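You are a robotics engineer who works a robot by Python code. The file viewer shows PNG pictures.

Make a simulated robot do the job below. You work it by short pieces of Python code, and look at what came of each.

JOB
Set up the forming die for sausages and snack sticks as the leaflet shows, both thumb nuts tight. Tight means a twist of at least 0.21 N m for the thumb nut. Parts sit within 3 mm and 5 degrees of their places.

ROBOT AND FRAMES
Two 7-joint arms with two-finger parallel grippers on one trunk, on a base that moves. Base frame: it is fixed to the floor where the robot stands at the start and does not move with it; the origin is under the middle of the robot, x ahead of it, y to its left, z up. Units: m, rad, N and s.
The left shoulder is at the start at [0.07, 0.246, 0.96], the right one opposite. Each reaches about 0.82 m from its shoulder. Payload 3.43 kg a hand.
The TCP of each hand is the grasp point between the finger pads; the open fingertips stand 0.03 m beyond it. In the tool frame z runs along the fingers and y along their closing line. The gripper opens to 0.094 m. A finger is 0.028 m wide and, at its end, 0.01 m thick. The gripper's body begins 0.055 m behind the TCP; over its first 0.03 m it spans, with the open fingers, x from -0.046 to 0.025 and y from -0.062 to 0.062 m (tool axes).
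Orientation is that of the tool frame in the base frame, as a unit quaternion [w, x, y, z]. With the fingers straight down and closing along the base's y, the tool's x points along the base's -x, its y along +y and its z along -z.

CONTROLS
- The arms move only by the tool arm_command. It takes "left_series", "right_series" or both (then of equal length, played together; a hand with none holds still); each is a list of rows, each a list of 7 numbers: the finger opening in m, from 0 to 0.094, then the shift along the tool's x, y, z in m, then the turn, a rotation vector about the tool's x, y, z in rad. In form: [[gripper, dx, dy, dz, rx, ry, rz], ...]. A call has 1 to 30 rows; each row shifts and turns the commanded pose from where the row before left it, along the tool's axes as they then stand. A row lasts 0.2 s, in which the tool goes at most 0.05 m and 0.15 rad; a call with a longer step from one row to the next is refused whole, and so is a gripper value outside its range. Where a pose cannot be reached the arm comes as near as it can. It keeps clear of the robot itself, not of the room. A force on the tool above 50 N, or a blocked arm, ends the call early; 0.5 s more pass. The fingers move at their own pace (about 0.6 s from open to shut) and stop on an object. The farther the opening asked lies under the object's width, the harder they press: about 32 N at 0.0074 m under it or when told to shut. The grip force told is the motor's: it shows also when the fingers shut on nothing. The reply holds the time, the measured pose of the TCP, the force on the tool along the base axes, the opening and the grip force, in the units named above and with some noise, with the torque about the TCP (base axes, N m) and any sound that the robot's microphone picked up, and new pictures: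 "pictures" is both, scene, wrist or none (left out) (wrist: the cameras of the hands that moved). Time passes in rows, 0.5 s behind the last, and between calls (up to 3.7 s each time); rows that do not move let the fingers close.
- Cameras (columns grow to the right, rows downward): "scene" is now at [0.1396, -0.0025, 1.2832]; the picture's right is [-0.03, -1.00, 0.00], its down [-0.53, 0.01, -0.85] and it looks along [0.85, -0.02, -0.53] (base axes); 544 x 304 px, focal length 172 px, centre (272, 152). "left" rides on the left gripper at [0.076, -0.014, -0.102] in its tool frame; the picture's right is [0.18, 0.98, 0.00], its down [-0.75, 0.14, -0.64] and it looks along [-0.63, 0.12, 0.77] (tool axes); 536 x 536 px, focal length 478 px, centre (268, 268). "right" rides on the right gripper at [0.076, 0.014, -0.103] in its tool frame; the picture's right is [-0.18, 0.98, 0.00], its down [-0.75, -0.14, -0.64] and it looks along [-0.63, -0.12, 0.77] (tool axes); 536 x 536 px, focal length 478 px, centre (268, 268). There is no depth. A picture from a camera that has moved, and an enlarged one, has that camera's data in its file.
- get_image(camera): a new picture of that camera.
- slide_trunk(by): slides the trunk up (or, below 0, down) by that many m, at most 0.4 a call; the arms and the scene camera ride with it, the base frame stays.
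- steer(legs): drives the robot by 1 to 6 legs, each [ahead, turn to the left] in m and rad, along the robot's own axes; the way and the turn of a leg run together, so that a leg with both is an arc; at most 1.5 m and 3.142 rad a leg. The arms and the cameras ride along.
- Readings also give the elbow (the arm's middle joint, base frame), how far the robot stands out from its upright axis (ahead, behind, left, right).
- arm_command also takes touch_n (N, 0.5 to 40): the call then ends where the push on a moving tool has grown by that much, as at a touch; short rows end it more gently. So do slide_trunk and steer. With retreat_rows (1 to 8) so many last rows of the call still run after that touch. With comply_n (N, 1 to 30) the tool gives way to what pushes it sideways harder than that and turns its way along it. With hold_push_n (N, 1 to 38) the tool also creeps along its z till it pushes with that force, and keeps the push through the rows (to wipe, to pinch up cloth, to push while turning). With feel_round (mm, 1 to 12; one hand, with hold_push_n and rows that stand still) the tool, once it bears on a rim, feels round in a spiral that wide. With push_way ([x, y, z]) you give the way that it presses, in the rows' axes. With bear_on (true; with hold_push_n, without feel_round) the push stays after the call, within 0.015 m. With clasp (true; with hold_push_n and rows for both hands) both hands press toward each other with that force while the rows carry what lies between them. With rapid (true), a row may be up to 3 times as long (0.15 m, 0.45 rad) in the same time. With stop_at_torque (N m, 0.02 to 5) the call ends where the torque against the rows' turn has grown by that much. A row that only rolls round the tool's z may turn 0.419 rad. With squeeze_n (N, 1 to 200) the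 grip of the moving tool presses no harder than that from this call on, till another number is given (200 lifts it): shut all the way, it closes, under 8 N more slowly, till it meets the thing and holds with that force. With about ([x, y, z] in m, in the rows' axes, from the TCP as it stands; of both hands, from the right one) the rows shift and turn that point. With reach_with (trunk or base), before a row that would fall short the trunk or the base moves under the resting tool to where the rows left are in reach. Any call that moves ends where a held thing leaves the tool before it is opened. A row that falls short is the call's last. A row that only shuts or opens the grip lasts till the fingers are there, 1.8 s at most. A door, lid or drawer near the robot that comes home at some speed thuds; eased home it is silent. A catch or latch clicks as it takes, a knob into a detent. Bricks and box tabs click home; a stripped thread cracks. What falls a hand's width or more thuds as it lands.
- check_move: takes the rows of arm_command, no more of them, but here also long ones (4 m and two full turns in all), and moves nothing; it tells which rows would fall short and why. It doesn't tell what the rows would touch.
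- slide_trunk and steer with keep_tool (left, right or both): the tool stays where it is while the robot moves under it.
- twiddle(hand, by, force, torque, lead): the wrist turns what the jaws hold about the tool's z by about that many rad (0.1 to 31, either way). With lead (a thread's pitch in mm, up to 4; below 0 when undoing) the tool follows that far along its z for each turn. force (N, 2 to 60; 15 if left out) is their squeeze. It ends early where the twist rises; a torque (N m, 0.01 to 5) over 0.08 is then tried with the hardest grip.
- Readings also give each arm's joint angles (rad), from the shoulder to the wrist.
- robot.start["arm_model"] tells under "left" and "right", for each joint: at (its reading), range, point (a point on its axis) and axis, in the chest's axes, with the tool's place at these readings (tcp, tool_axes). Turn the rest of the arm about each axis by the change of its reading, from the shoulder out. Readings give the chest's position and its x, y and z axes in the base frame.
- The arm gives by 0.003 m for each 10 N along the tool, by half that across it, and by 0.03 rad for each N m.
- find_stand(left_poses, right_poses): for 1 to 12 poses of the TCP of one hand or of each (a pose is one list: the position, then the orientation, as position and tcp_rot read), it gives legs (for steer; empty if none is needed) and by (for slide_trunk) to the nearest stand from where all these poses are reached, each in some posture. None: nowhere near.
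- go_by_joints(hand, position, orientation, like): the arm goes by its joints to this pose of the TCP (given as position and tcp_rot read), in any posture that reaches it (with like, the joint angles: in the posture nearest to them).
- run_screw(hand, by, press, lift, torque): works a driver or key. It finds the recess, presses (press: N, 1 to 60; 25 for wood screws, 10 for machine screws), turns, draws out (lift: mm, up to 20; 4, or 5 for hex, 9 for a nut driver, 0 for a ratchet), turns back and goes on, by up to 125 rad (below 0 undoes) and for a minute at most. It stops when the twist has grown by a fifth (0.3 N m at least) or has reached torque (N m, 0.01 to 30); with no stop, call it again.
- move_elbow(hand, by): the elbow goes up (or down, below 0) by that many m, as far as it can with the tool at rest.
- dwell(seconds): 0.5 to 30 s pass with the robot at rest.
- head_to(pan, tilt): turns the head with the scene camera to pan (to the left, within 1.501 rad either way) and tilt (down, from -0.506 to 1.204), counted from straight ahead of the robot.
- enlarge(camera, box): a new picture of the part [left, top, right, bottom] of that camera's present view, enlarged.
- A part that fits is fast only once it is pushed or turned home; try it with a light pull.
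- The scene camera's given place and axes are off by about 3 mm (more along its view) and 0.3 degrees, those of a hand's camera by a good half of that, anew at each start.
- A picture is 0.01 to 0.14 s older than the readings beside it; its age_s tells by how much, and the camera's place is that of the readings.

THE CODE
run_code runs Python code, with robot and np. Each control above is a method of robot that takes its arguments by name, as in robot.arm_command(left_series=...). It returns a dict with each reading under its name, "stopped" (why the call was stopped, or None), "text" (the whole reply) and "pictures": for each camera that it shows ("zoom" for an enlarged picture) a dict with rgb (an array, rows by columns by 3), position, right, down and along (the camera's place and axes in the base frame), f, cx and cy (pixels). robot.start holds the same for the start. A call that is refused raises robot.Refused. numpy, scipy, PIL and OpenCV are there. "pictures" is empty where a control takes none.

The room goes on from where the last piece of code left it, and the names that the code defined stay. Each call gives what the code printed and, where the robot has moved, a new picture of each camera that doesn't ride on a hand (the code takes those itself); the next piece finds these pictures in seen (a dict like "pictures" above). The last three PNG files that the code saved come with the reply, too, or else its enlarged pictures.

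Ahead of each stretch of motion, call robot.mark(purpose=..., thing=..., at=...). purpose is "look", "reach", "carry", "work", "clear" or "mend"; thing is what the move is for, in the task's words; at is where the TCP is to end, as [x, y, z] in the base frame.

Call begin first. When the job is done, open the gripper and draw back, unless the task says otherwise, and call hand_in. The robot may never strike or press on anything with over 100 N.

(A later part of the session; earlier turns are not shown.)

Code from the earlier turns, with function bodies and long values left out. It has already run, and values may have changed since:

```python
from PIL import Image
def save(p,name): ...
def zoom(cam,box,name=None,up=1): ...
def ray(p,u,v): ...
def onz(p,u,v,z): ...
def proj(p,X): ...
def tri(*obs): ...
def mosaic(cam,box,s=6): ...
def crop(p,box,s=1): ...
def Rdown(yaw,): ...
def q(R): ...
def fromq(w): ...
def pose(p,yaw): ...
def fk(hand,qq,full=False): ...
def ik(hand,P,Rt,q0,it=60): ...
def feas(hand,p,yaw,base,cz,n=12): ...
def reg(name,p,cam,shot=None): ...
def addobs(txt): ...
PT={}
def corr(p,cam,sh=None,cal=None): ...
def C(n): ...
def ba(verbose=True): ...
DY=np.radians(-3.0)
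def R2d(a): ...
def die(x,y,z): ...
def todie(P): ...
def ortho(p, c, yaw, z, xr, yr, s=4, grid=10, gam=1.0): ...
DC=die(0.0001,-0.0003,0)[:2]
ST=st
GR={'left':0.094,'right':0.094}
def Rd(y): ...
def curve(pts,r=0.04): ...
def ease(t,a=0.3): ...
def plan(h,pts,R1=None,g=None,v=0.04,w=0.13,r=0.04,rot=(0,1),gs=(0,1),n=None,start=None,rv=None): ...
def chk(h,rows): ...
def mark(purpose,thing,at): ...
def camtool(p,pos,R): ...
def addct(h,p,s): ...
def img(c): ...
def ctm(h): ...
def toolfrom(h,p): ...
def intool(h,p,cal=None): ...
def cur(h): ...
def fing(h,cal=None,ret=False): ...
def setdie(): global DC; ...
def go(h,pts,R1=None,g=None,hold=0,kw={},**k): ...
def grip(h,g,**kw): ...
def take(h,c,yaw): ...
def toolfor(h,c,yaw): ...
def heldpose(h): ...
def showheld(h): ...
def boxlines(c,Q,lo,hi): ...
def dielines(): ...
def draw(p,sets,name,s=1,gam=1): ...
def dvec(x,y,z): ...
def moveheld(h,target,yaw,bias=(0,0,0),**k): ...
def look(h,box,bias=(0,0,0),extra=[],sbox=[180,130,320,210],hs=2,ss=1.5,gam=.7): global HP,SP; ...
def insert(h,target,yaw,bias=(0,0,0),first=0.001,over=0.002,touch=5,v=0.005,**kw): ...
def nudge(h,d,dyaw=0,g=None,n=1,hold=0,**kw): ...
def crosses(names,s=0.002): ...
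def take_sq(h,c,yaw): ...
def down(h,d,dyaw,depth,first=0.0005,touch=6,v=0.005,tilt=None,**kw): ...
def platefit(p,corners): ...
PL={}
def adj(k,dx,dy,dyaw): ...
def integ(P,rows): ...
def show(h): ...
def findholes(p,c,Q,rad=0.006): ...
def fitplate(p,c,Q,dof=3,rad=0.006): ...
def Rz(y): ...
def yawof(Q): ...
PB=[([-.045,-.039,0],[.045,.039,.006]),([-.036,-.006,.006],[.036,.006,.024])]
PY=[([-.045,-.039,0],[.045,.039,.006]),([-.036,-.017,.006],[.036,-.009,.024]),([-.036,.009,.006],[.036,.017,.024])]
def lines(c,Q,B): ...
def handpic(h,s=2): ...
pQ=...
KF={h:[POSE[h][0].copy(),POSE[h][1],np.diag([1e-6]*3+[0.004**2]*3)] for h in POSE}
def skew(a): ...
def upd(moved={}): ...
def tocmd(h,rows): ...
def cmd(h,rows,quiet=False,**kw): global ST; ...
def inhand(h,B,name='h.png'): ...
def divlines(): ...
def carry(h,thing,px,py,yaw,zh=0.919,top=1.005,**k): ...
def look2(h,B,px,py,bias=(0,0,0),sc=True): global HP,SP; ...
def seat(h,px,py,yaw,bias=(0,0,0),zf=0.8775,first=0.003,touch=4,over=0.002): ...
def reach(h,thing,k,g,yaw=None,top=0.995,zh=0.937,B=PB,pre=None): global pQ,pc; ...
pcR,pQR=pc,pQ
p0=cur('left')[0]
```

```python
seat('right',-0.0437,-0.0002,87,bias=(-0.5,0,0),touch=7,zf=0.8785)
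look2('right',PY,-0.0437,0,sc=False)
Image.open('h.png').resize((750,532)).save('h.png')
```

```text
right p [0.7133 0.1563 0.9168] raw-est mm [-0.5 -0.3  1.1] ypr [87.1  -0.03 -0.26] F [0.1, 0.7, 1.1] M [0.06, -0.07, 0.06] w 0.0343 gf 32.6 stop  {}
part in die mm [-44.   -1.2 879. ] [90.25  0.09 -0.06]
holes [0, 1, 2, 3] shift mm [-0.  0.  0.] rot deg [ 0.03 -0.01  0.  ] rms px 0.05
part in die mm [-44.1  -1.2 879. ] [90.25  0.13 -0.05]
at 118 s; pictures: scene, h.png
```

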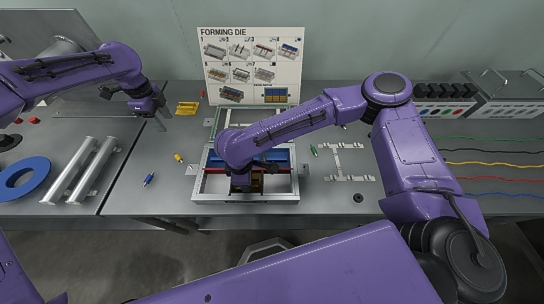

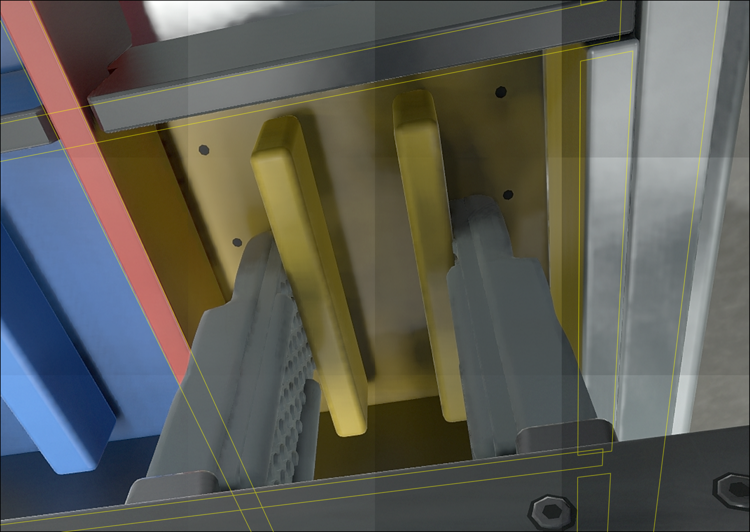

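```python
mark('clear','first yellow insert',cur('right')[0]+[0,0,0.06])
grip('right',0.041)
pc=None
reach('right','second yellow insert','yR2',0.052,B=PY)
assert pc is not None and np.linalg.norm(pc-PL['yR2'][0])<0.004
go('right',[[pc[0],pc[1],0.9]],Rd(yawof(pQ)),g=0.044,v=0.012)
grip('right',0.02)
take('right',pc,yawof(pQ)); inhand('right',PY,None)
carry('right','second yellow insert',-0.0436,-0.0987,87)
look2('right',PY,-0.0437,-0.0985)
```

```text
right p [0.7137 0.1567 0.9156] raw-est mm [-0.1  0.1 -0.1] ypr [87.07 -0.04 -0.2 ] F [0.6, -1.4, 2.2] M [0.03, 0.02, -0.01] w 0.0411 gf 0.0 stop  {'right_mean force': [0.56, -0.69, 2.42]}
26 every row is in reach
right p [ 1.0237 -0.383   0.9375] raw-est mm [0.  0.1 0.1] ypr [122.24  -0.08  -0.28] F [-0.8, -0.5, 0.4] M [0.0, 0.0, 0.03] w 0.0506 gf 0.1 stop  {}
[1.545, 1.115, 1.562, 0.904, -0.974, -1.862, -1.539] [0.6891, -0.35, 1.1401] [0.3666, 0.0823, 1.142]
holes [0, 1, 2, 3, 4, 6] shift mm [0.8 1.5 1.7] rot deg [-0.06 -0.03 -0.18] rms px 0.09
right p [ 1.0224 -0.3835  0.9003] raw-est mm [ 0.3 -0.1  0.2] ypr [122.1   -0.01   0.3 ] F [0.1, 0.6, 0.0] M [0.03, -0.03, 0.02] w 0.0447 gf 0.1 stop  {}
right p [ 1.0226 -0.3834  0.9003] raw-est mm [ 0.3 -0.   0.1] ypr [122.1   -0.     0.29] F [-0.1, -0.4, 0.9] M [-0.03, 0.02, 0.02] w 0.0343 gf 32.2 stop  {'right_mean force': [0.23, -0.1, -0.02]}
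held [-0.0004  0.0007  0.0389]
holes [0, 1, 3] shift mm [ 0.  -0.5  0.1] rot deg [ 0.01 -0.02 -0.06] rms px 0.03
in hand [-0.0005  0.0002  0.0388] [-0.05  0.23  0.17]
24 every row is in reach
right p [0.7079 0.0571 0.9573] raw-est mm [-0.1 -0.2 -0.2] ypr [87.15 -0.18  0.12] F [-0.5, 0.8, -1.0] M [-0.01, -0.01, -0.02] w 0.0344 gf 32.5 stop  {}
part in die mm [-44.2 -99.2 918.4] [90.1 -0.  -0.1]
holes [0, 1, 3] shift mm [ 0.1  0.  -0. ] rot deg [ 0.03 -0.04  0.  ] rms px 0.03
part in die mm [-44.2 -99.1 918.4] [90.1   0.02 -0.06]
at 132 s; pictures: scene, h.png, s.png
```

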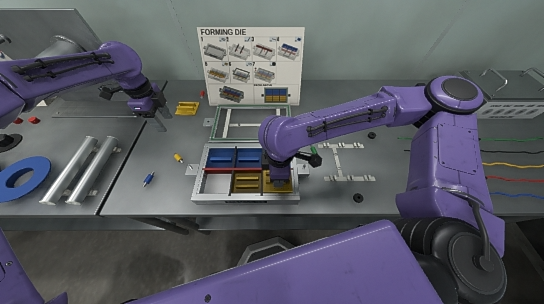

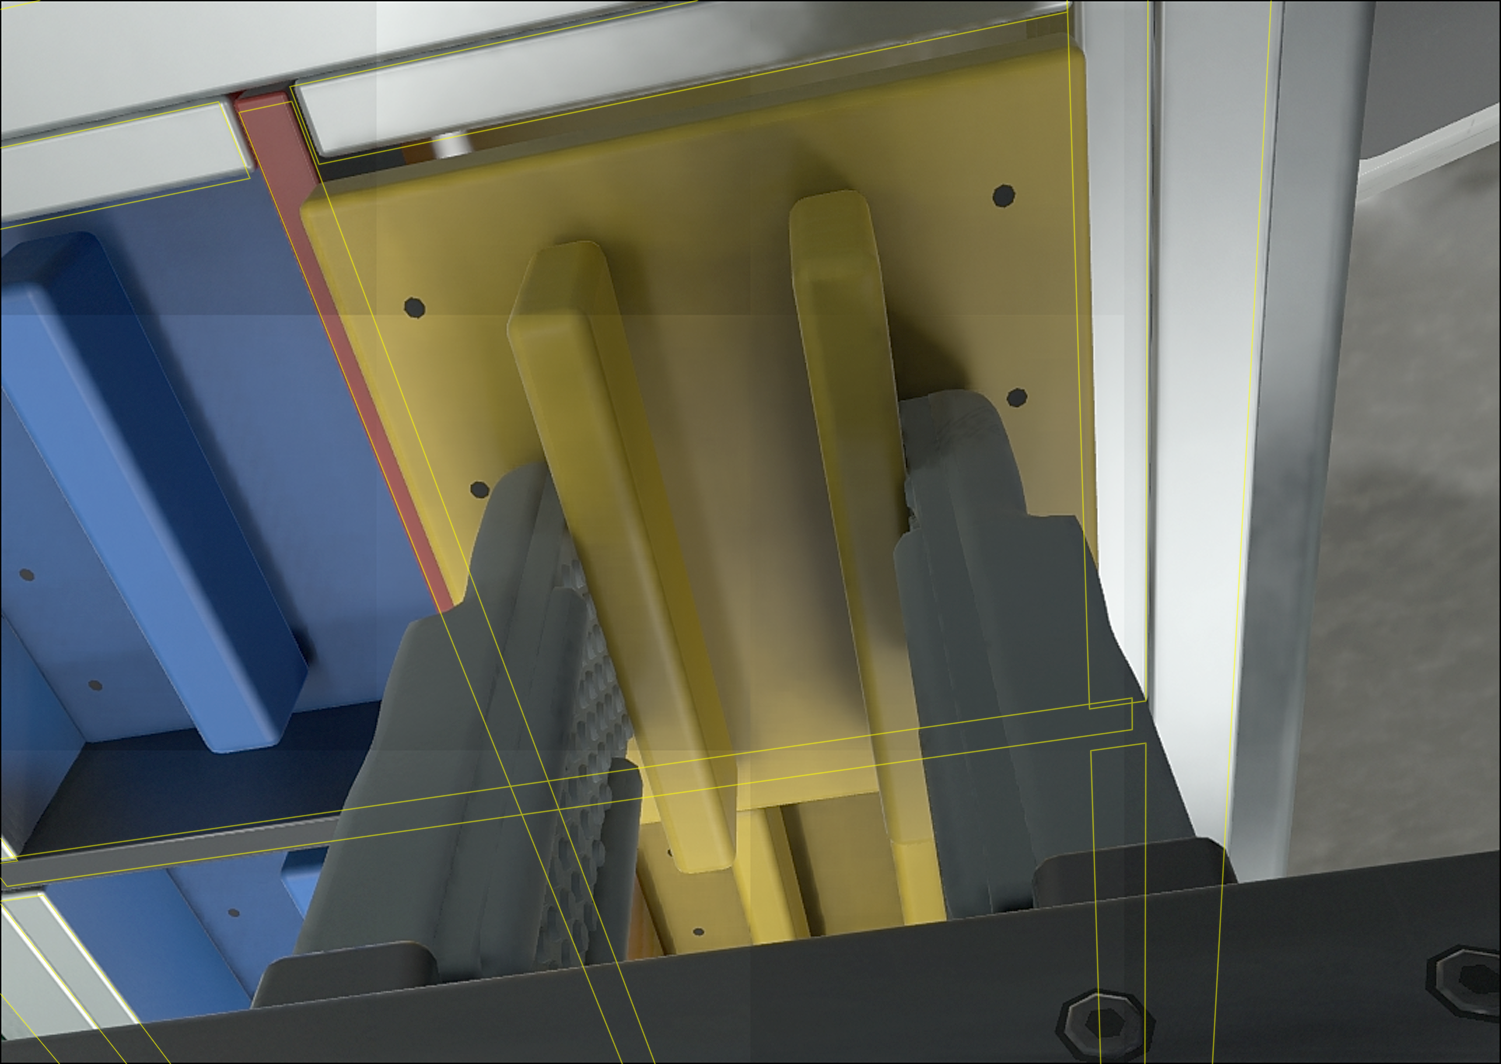

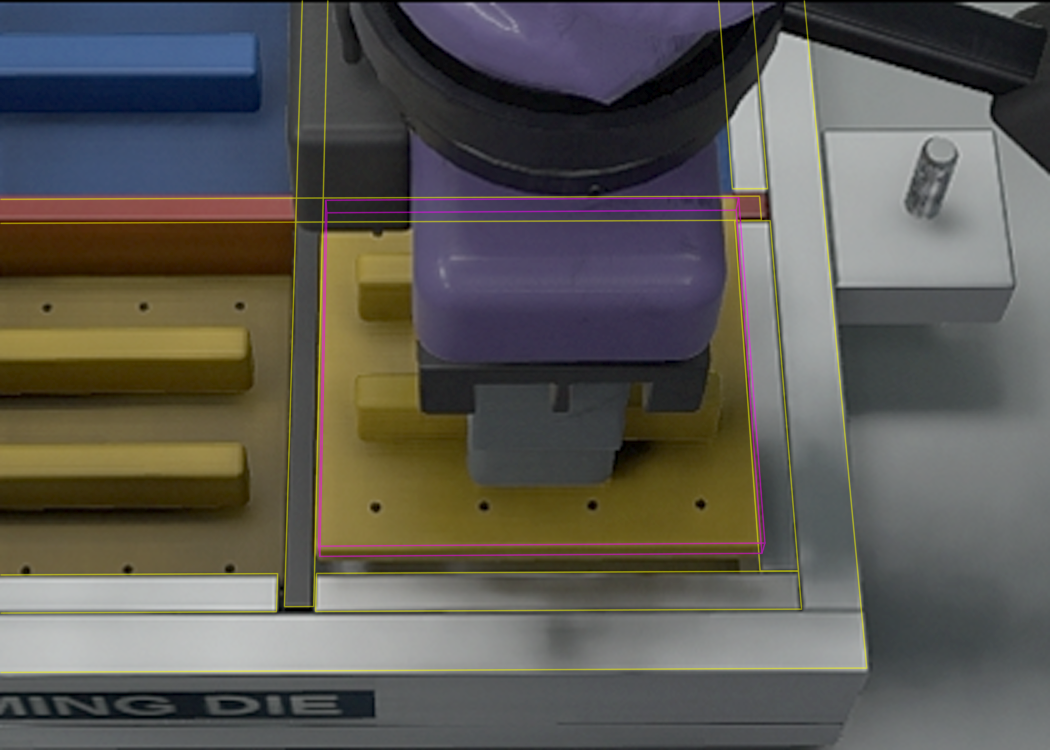

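```python
seat('right',-0.0436,-0.0986,87,bias=(0.3,0.6,0),touch=7,zf=0.8785,first=0.001)
look2('right',PY,-0.0437,-0.0985,sc=False)
Image.open('h.png').resize((750,532)).save('h.png')
bx,by,bh=ST['robot x, y, heading'];print(bx,by,bh)
for hd in [-15,-20,-24,-28]:
    print(hd,'yL',feas('left',[1.1116,.4444,.899],-95,[bx+.003,by,np.radians(hd)],1.141,6),'pocket',feas('left',die(-.0437,.0985,.918),-93,[bx+.003,by,np.radians(hd)],1.141,6),feas('left',die(-.0437,.0985,1.0),-93,[bx+.003,by,np.radians(hd)],1.141,6))
for hd in [-10,-5,0,5,10]:
    print(hd,[ (lambda f: None if f is None else f[0])(feas(h,p,y,[bx+.003,by,np.radians(hd)],1.141,6)) for h,p,y in [('left',die(-.0437,.0985,1.0),-93),('left',[1.005,.32,.9],-3),('right',[.985,-.035,.9],-3),('left',die(0,.18,.93),-3),('right',die(0,-.18,.93),-3),('left',die(0,.18,.99),-3),('right',die(0,-.18,.99),-3),('right',[.65,-.203,.895],0),('right',[.65,-.203,.95],0)]])
```

```text
right p [0.7077 0.0575 0.9171] raw-est mm [-0.4  0.3  1. ] ypr [87.12 -0.23  0.18] F [0.5, -0.9, 1.9] M [0.06, 0.03, 0.02] w 0.0344 gf 31.7 stop  {}
part in die mm [-44.4 -98.7 878.3] [90.07 -0.02  0.01]
holes [0, 1, 2, 3] shift mm [-0.  0.  0.] rot deg [ 0.01 -0.04 -0.01] rms px 0.02
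part in die mm [-44.4 -98.7 878.3] [90.06 -0.01  0.05]
0.3636 0.0822 0.217
-15 yL None pocket None None
-20 yL (np.float64(0.52), array([ 1.78,  0.78,  0.53,  0.55, -0.25, -1.53, -1.3 ]), np.float64(1.16)) pocket None None
-24 yL (np.float64(0.67), array([ 1.95,  0.68, -0.19,  0.71,  0.33, -1.37, -1.53]), np.float64(1.2)) pocket None None
-28 yL (np.float64(0.78), array([ 2.03,  1.06,  0.4 ,  0.81, -0.43, -1.45, -1.26]), np.float64(1.18)) pocket None None
-10 [None, np.float64(0.98), np.float64(0.34), np.float64(0.13), np.float64(0.5), np.float64(0.03), np.float64(0.5), np.float64(0.04), None]
-5 [np.float64(0.07), np.float64(1.0), np.float64(0.57), np.float64(0.21), np.float64(0.41), np.float64(0.21), np.float64(0.42), None, None]
0 [np.float64(0.15), np.float64(0.73), np.float64(0.75), np.float64(0.28), np.float64(0.33), np.float64(0.29), np.float64(0.33), None, None]
5 [np.float64(0.23), np.float64(0.58), np.float64(0.93), np.float64(0.37), np.float64(0.24), np.float64(0.13), np.float64(0.25), None, None]
10 [np.float64(0.32), np.float64(0.47), np.float64(1.03), np.float64(0.46), np.float64(0.16), np.float64(0.29), np.float64(0.17), None, None]
at 135 s; pictures: scene, h.png
```

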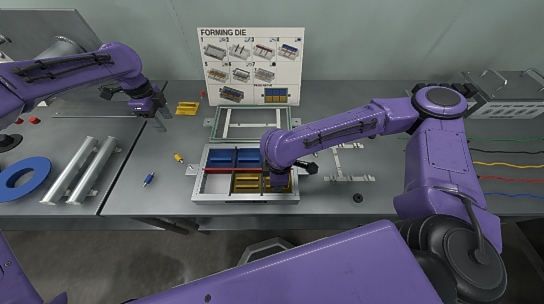

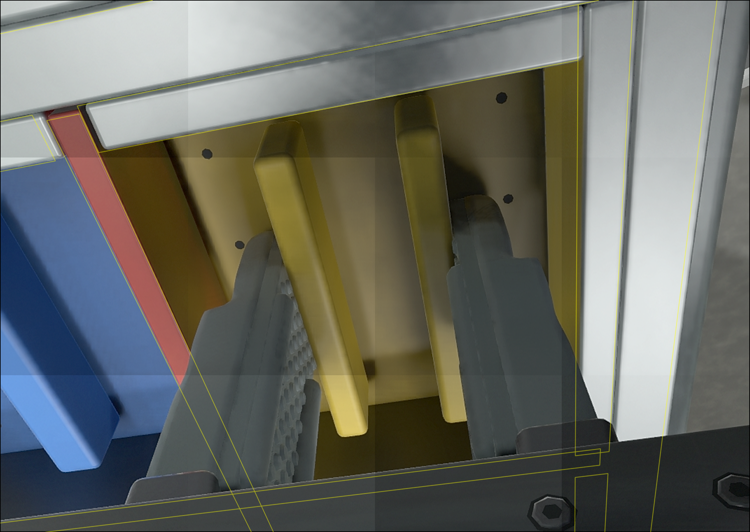

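```python
mark('clear','second yellow insert',[0.88,-0.04,1.0])
grip('right',0.041)
p0=cur('right')[0]
go('right',[[p0[0],p0[1],1.0],[0.88,-0.04,1.0]],Rd(87),g=0.062,gs=(0.35,1),r=[(0.04,0.04)])
mark('reach','third yellow insert',[1.112,0.444,0.9])
ST=robot.steer(legs=[[0,-0.60]],keep_tool='both'); print(ST['stopped'],ST['robot x, y, heading'],ST['chest position'])
def resetkf():
    for h in KF: KF[h][2]=np.diag([1.]*3+[1.]*3)
    upd(); show('left');show('right')
resetkf()
pc=None
reach('left','third yellow insert','yL',0.052,B=PY,pre=[],top=0.99)
```

```text
right p [0.7088 0.0576 0.916 ] raw-est mm [ 0.4  0.2 -0. ] ypr [87.08 -0.16  0.26] F [-0.5, -0.8, -0.1] M [-0.03, 0.05, -0.03] w 0.0414 gf 0.1 stop  {'right_mean force': [0.27, 0.22, 1.05]}
right p [ 0.8784 -0.0411  0.9996] raw-est mm [-0.7 -0.5 -0.2] ypr [86.78 -0.    0.  ] F [-0.1, 0.5, 0.1] M [-0.03, -0.02, -0.03] w 0.062 gf 0.0 stop  {}
None [0.3678, 0.08, -0.401] [0.3657, 0.0819, 1.1413]
left p [0.9254 0.4293 1.    ] raw-est mm [ 0. -0.  0.] ypr [-94.     0.31  -0.23] F [0.2, 0.1, 0.4] M [-0.02, -0.01, 0.02] w 0.0512 gf 0.1 stop  {}
right p [ 0.8739 -0.0486  0.999 ] raw-est mm [-0. -0. -0.] ypr [85.96  0.3  -0.1 ] F [0.2, 0.8, 0.2] M [0.01, 0.0, 0.0] w 0.062 gf 0.0 stop  {}
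8 every row is in reach
left p [1.1118 0.4439 0.9367] raw-est mm [-0.2 -0.1 -0. ] ypr [-94.95   0.08  -0.11] F [0.8, 0.0, -0.2] M [-0.01, 0.0, -0.02] w 0.0512 gf 0.0 stop  {}
[2.021, 0.689, -0.105, 0.695, 0.229, -1.461, -1.447] [0.7942, 0.3684, 1.2092] [0.3658, 0.0819, 1.1407]
holes [0, 1, 2, 3, 5, 7] shift mm [ 1.2 -1.   0.5] rot deg [ 0.09 -0.08 -0.07] rms px 0.04
at 146 s; pictures: scene, h.png
```

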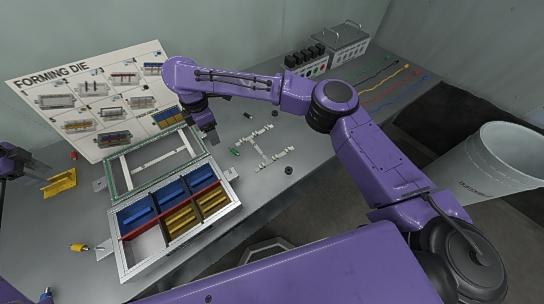

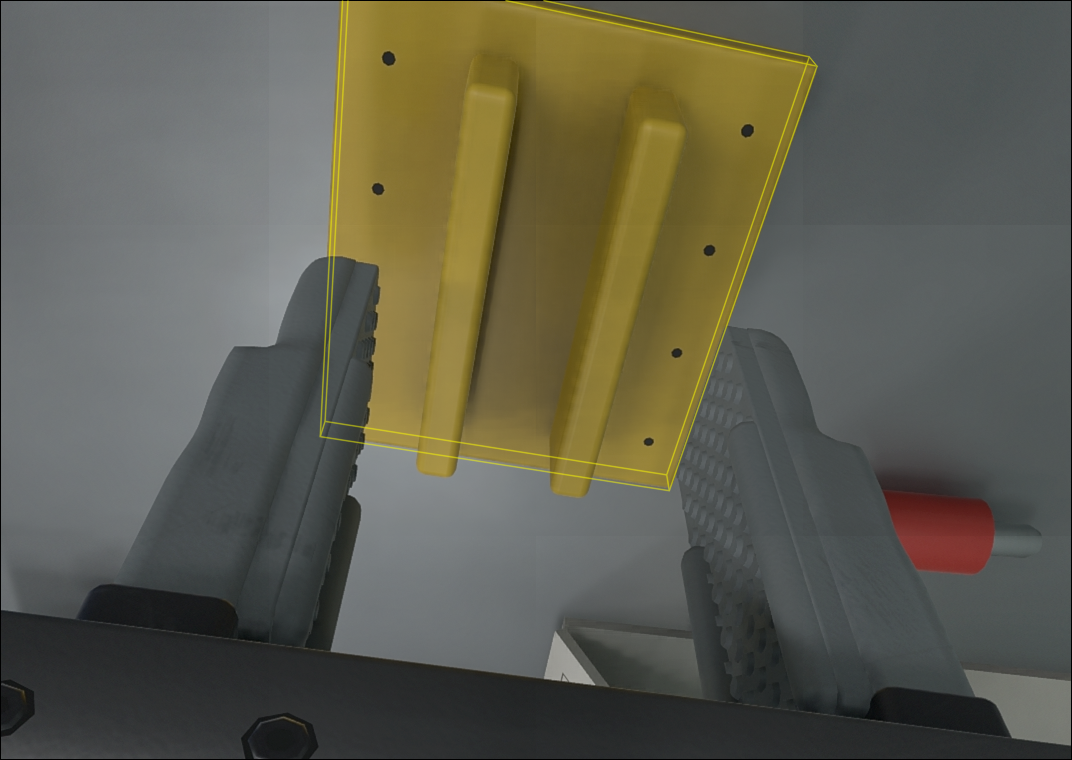

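```python
go('left',[[pc[0],pc[1],0.8995]],Rd(yawof(pQ)),g=0.044,v=0.012)
grip('left',0.02)
take('left',pc,yawof(pQ)); inhand('left',PY,None)
mark('carry','third yellow insert',toolfor('left',die(-0.0437,0.0985,0.8785),-93)[0])
p0=cur('left')[0]
go('left',[[p0[0],p0[1],1.0],[0.87,0.37,1.005]],Rd(-93),r=[(0.07,0.1)])
ST=robot.steer(legs=[[0,0.47]],keep_tool='both'); print(ST['stopped'],ST['robot x, y, heading'],ST['chest position'])
resetkf()
p,R=toolfor('left',die(-0.0437,0.0985,0.920),-93)
rows=plan('left',[[p[0],p[1],1.005],p],R,r=[(0.05,0.04)]);chk('left',rows)
cmd('left',rows+[[0.02]+[0]*6])
look2('left',PY,-0.0437,0.0985)
```

```text
left p [1.1111 0.4433 0.9001] raw-est mm [-0.2 -0.1  0.3] ypr [-95.13  -0.1    0.28] F [-0.1, -0.3, -0.1] M [-0.02, 0.03, -0.02] w 0.0442 gf 0.0 stop  {}
left p [1.1112 0.4433 0.9002] raw-est mm [-0.1 -0.   0.1] ypr [-95.12  -0.12   0.29] F [-0.5, -0.3, 0.1] M [0.01, -0.01, 0.04] w 0.0343 gf 31.5 stop  {'left_mean force': [-0.18, -0.15, 0.01]}
held [-0.0003  0.0001  0.0399]
holes [0, 1, 2] shift mm [-0.2 -0.2  0.8] rot deg [0.04 0.09 0.03] rms px 0.07
in hand [-0.0001 -0.0001  0.0391] [ 0.11 -0.22 -0.06]
left p [0.8706 0.3698 1.0032] raw-est mm [ 0.3 -0.  -0.7] ypr [-92.86  -0.05  -0.11] F [0.6, 0.5, -0.9] M [0.05, 0.01, 0.0] w 0.0343 gf 32.0 stop  {}
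None [0.3656, 0.0814, 0.065] [0.3661, 0.0822, 1.1425]
left p [0.8708 0.3689 1.0033] raw-est mm [ 0. -0. -0.] ypr [-92.85   0.05   0.  ] F [0.5, -0.6, -1.6] M [-0.03, -0.04, -0.02] w 0.0343 gf 31.8 stop  {}
right p [ 0.8743 -0.0476  0.9988] raw-est mm [-0.  0. -0.] ypr [86.13  0.33 -0.06] F [0.1, -1.0, -0.3] M [-0.03, 0.0, 0.0] w 0.062 gf 0.1 stop  {}
every row is in reach
left p [0.7185 0.2544 0.9603] raw-est mm [-0.1 -0.1  0.1] ypr [-92.97   0.16   0.07] F [0.3, 0.2, -0.7] M [0.01, -0.01, 0.0] w 0.0343 gf 31.8 stop  {}
holes [0, 1, 2] shift mm [-0.1  0.   0.1] rot deg [ 0.01 -0.01  0.  ] rms px 0.04
part in die mm [-44.1  97.9 921.2] [-89.86   0.21  -0.17]
at 158 s; pictures: scene, h.png, s.png
```

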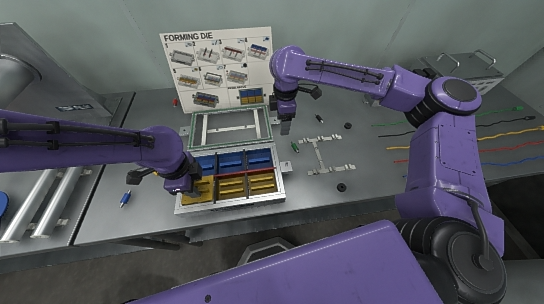

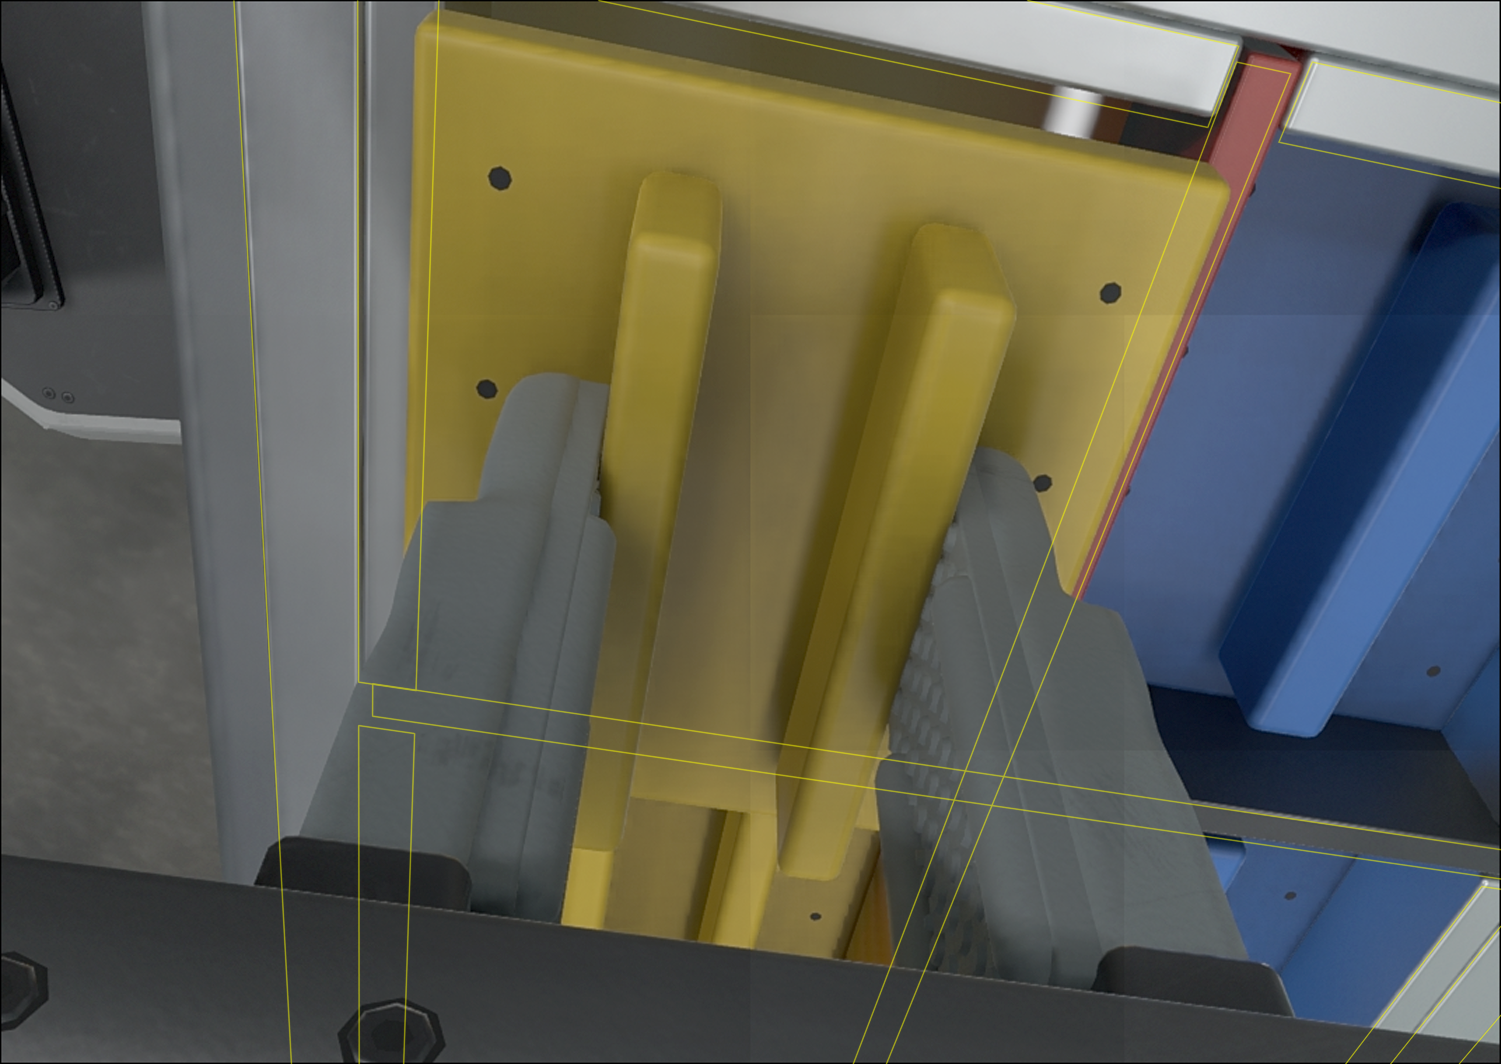

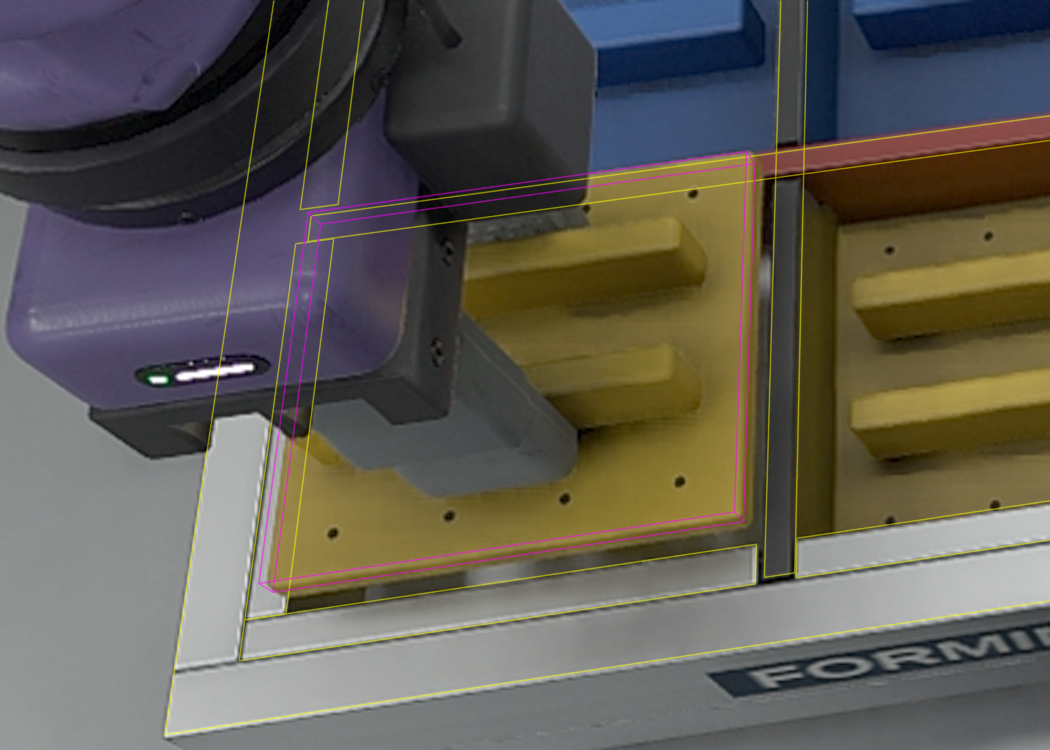

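```python
seat('left',-0.0440,0.0981,-93,bias=(-0.3,-0.7,0),touch=7,zf=0.8785)
look2('left',PY,-0.0437,0.0985,sc=False)
Image.open('h.png').resize((750,532)).save('h.png')
for n in ['holeL','holeR','flLF','flRF','flRB','fFL','fFR']: print(n,PT[n],todie(PT[n]))
print(tri((C('S2'),1028,458),(C('SA'),1785,414),(C('R2'),645,459)))
FC=(PT['holeL']+PT['holeR'])/2; d=PT['holeL']-PT['holeR']; FY=np.degrees(np.arctan2(d[1],d[0]))-90; print(FC,FY,np.linalg.norm(d))
Image.fromarray(np.hstack([ortho(C('L2'),FC,np.radians(FY),0.8838,[-40,40],[135,220],8),ortho(C('R2'),FC,np.radians(FY),0.8838,[-40,40],[-220,-135],8)])).save('o1.png')
```

```text
left p [0.7192 0.2559 0.9166] raw-est mm [0.3 0.5 0.9] ypr [-93.2   -0.15   0.25] F [1.2, 0.2, 5.8] M [-0.02, 0.24, -0.02] w 0.0343 gf 31.6 stop  {}
part in die mm [-43.3  99.6 877.5] [-90.09  -0.09   0.03]
holes [0, 1, 2] shift mm [-0.  0. -0.] rot deg [-0.01  0.01 -0.  ] rms px 0.03
part in die mm [-43.3  99.6 877.5] [-90.09  -0.07   0.04]
holeL [1.0048 0.3281 0.8835] [0.2382 0.1864 0.8835]
holeR [ 0.9842 -0.0444  0.8839] [ 0.2371 -0.1866  0.8839]
flLF [0.9862 0.3477 0.8835] [0.2186 0.205  0.8835]
flRF [ 0.9636 -0.0621  0.8838] [ 0.2175 -0.2054  0.8838]
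flRB [ 1.0035 -0.0642  0.8835] [ 0.2575 -0.2054  0.8835]
fFL [0.898  0.3113 0.8851] [0.1324 0.164  0.8851]
fFR [ 0.8816 -0.0173  0.8827] [ 0.1332 -0.1649  0.8827]
(array([ 0.9628, -0.0612,  0.8747]), [0.0012, 0.0008, 0.0019])
[0.9945 0.1418 0.8837] -3.1633115562178205 0.3730038855535266
at 161 s; pictures: scene, h.png, o1.png
```

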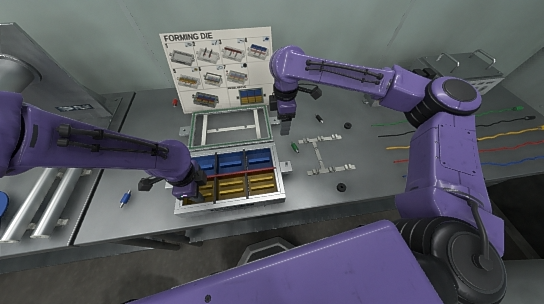

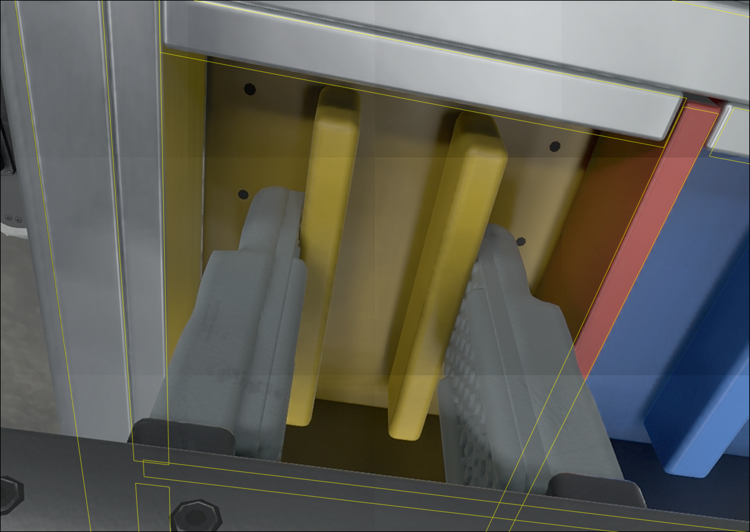

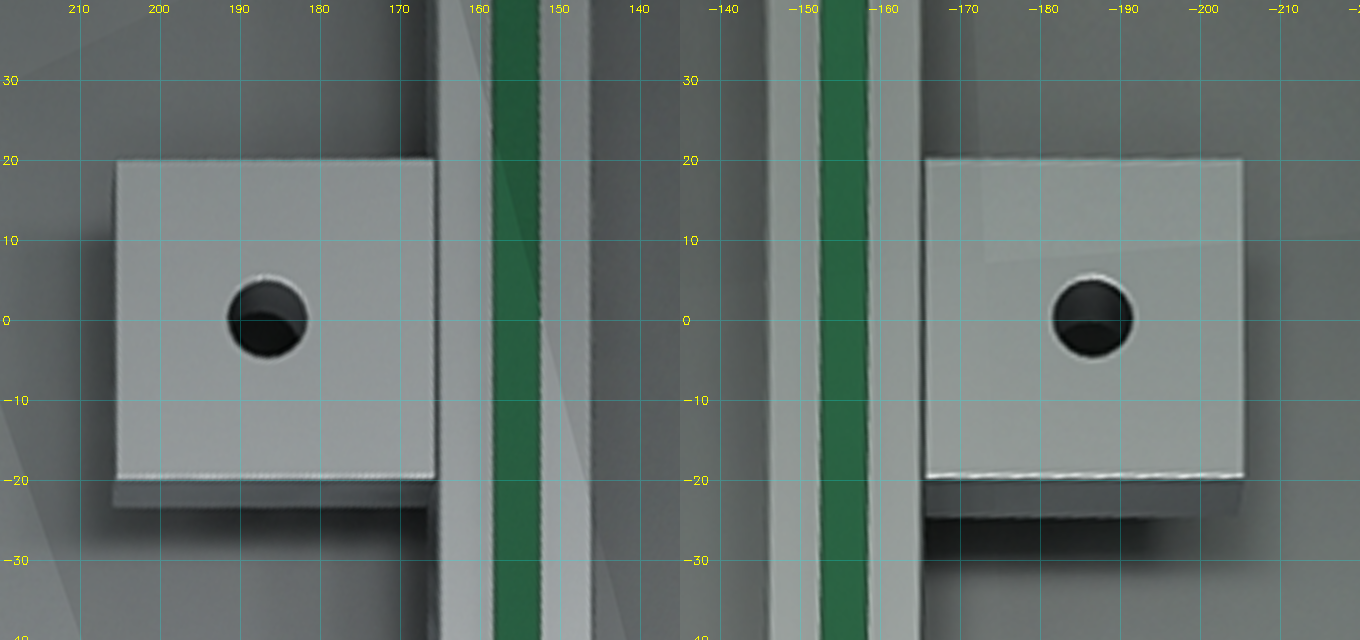

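```python
def cmd2(rl,rr,**kw):
    global ST
    rl=tocmd('left',rl);rr=tocmd('right',rr)
    ST=robot.arm_command(left_series=rl,right_series=rr,**kw)
    GR['left']=rl[-1][0];GR['right']=rr[-1][0];upd({'left':rl,'right':rr});show('left');show('right')
def pad(rows,n): return rows+[[rows[-1][0]]+[0]*6]*(n-len(rows))
def chk2(rl,rr):
    t=robot.check_move(left_series=tocmd('left',rl),right_series=tocmd('right',rr))['text'];print(len(rl),t);return 'every row is in reach' in t
mark('clear','third yellow insert',cur('left')[0]+[0,0,0.06])
grip('left',0.041)
hL,hR=PT['holeL'],PT['holeR'];p0=cur('left')[0]
rl=plan('left',[[p0[0],p0[1],1.0],[hL[0],hL[1],1.0],[hL[0],hL[1],0.937]],Rd(FY-90),g=0.062,gs=(0.2,0.8),r=[(0.04,0.04),(0.08,0.05)])
rr=plan('right',[[hR[0],hR[1],0.995],[hR[0],hR[1],0.937]],Rd(FY+90),g=0.062,r=[(0.08,0.05)],n=len(rl))
if chk2(rl,rr):
    mark('reach','frame',[hL[0],hL[1],0.9045])
    cmd2(pad(rl,len(rl)+1),pad(rr,len(rl)+1))
    PLf,_=handpic('left');PRf,_=handpic('right')
    Image.fromarray(np.hstack([ortho(PLf,FC,np.radians(FY),0.8838,[-40,40],[135,220],8),ortho(PRf,FC,np.radians(FY),0.8838,[-40,40],[-220,-135],8)])).save('o1.png')
    S8=mosaic('scene',[160,135,300,220]);S8c=corr(S8,'scene')
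    Image.fromarray(ortho(S8c,DC,DY,0.911,[-115,115],[-215,215],3,grid=0,gam=.8)).save('s.png')
```

```text
left p [0.7195 0.2561 0.9169] raw-est mm [0.2 0.3 0.5] ypr [-93.2   -0.11   0.25] F [0.2, 0.2, 0.7] M [0.03, 0.02, -0.04] w 0.0411 gf 0.2 stop  {'left_mean force': [0.17, -0.03, -0.09]}
15 every row is in reach
left p [1.0031 0.328  0.9358] raw-est mm [-0.8  0.1 -0.3] ypr [-93.21  -0.13  -0.04] F [0.1, 0.4, 1.0] M [0.02, -0.01, 0.0] w 0.0603 gf 0.0 stop  {}
right p [ 0.9847 -0.0446  0.9372] raw-est mm [ 0.3 -0.   0.1] ypr [86.56 -0.04 -0.15] F [0.4, 0.0, -1.5] M [-0.01, 0.0, 0.02] w 0.062 gf 0.0 stop  {}
at 166 s; pictures: scene, o1.png, s.png
```

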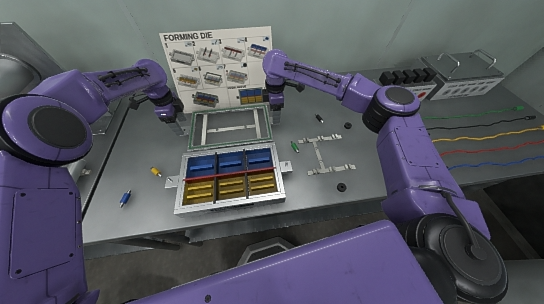

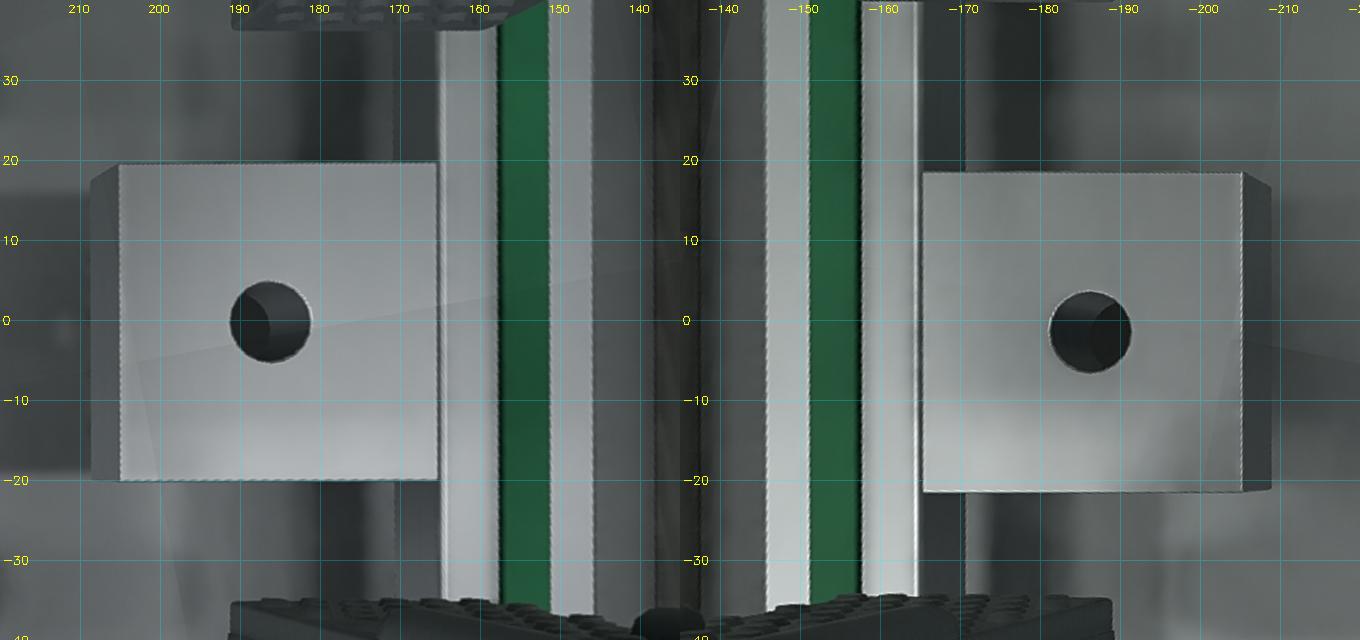

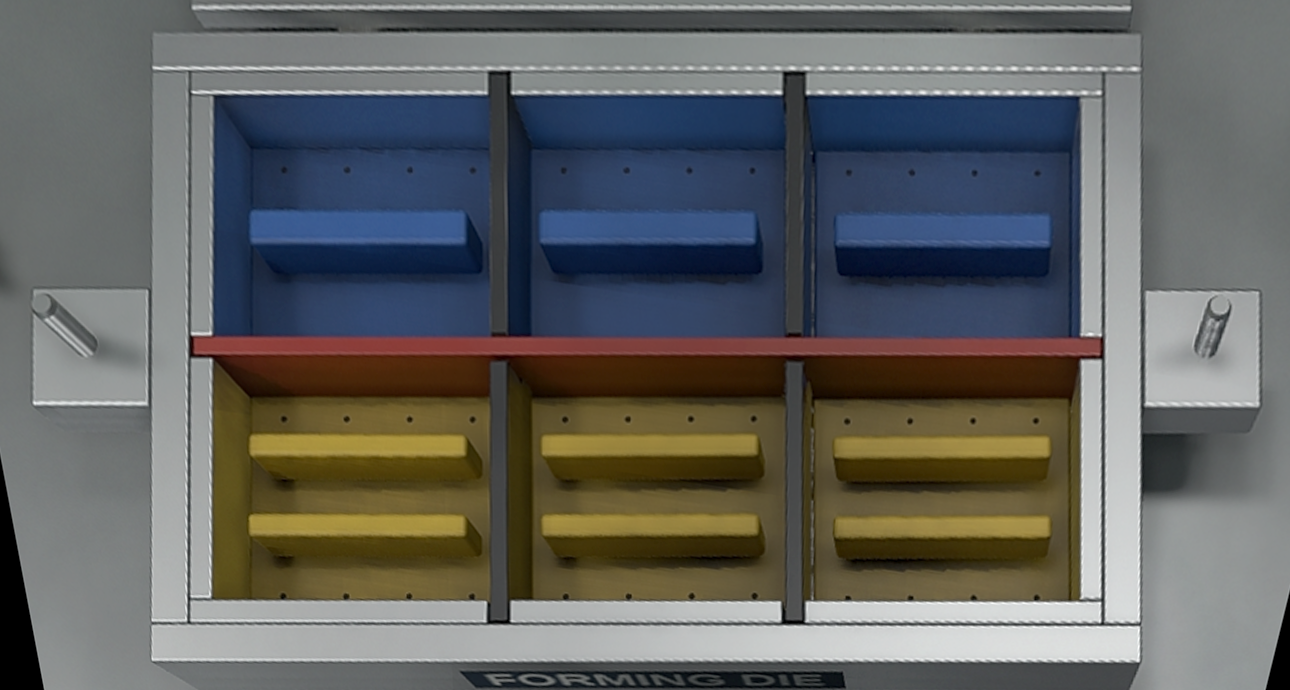

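```python
gL=hL+dvec(-0.2,-0.4,0);gR=hR+dvec(-1.5,0.2,0)
rl=plan('left',[[gL[0],gL[1],0.904]],Rd(FY-90+0.15),g=0.05,n=4);rr=plan('right',[[gR[0],gR[1],0.904]],Rd(FY+90-0.1),g=0.05,n=4)
cmd2(rl,rr)
cmd2([[0.025]+[0]*6],[[0.025]+[0]*6])
PLf,TL=handpic('left');PRf,TR=handpic('right')
Image.fromarray(np.hstack([ortho(PLf,FC,np.radians(FY),0.8838,[-40,40],[135,220],8),ortho(PRf,FC,np.radians(FY),0.8838,[-40,40],[-220,-135],8)])).save('o1.png')
Image.fromarray(np.hstack([PLf['rgb'][:,136:936],PRf['rgb'][:,136:936]])).save('h.png')
```

```text
left p [1.0044 0.3269 0.9036] raw-est mm [-0.5 -0.3 -0.4] ypr [-93.13  -0.    -0.1 ] F [0.0, 0.1, -0.4] M [-0.01, 0.02, -0.02] w 0.0489 gf 0.0 stop  {}
right p [ 0.9819 -0.0449  0.9038] raw-est mm [-0.3 -0.4 -0. ] ypr [86.89  0.05  0.15] F [0.4, 0.8, -0.7] M [0.03, 0.04, 0.02] w 0.049 gf 0.1 stop  {}
left p [1.0047 0.3268 0.903 ] raw-est mm [-0.1 -0.2 -0.6] ypr [-93.25   0.04  -0.09] F [-2.4, -0.3, 0.4] M [0.16, -0.27, -0.07] w 0.04 gf 32.3 stop  {'left_mean force': [-0.51, 0.32, 0.02]}
right p [ 0.9826 -0.0458  0.9037] raw-est mm [ 0.2 -0.8 -0.1] ypr [86.72 -0.01  0.11] F [-0.1, -0.8, 1.4] M [-0.18, 0.41, -0.19] w 0.0399 gf 32.3 stop  {'right_mean force': [-0.26, -0.41, 0.8]}
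at 168 s; pictures: scene, o1.png, h.png
```

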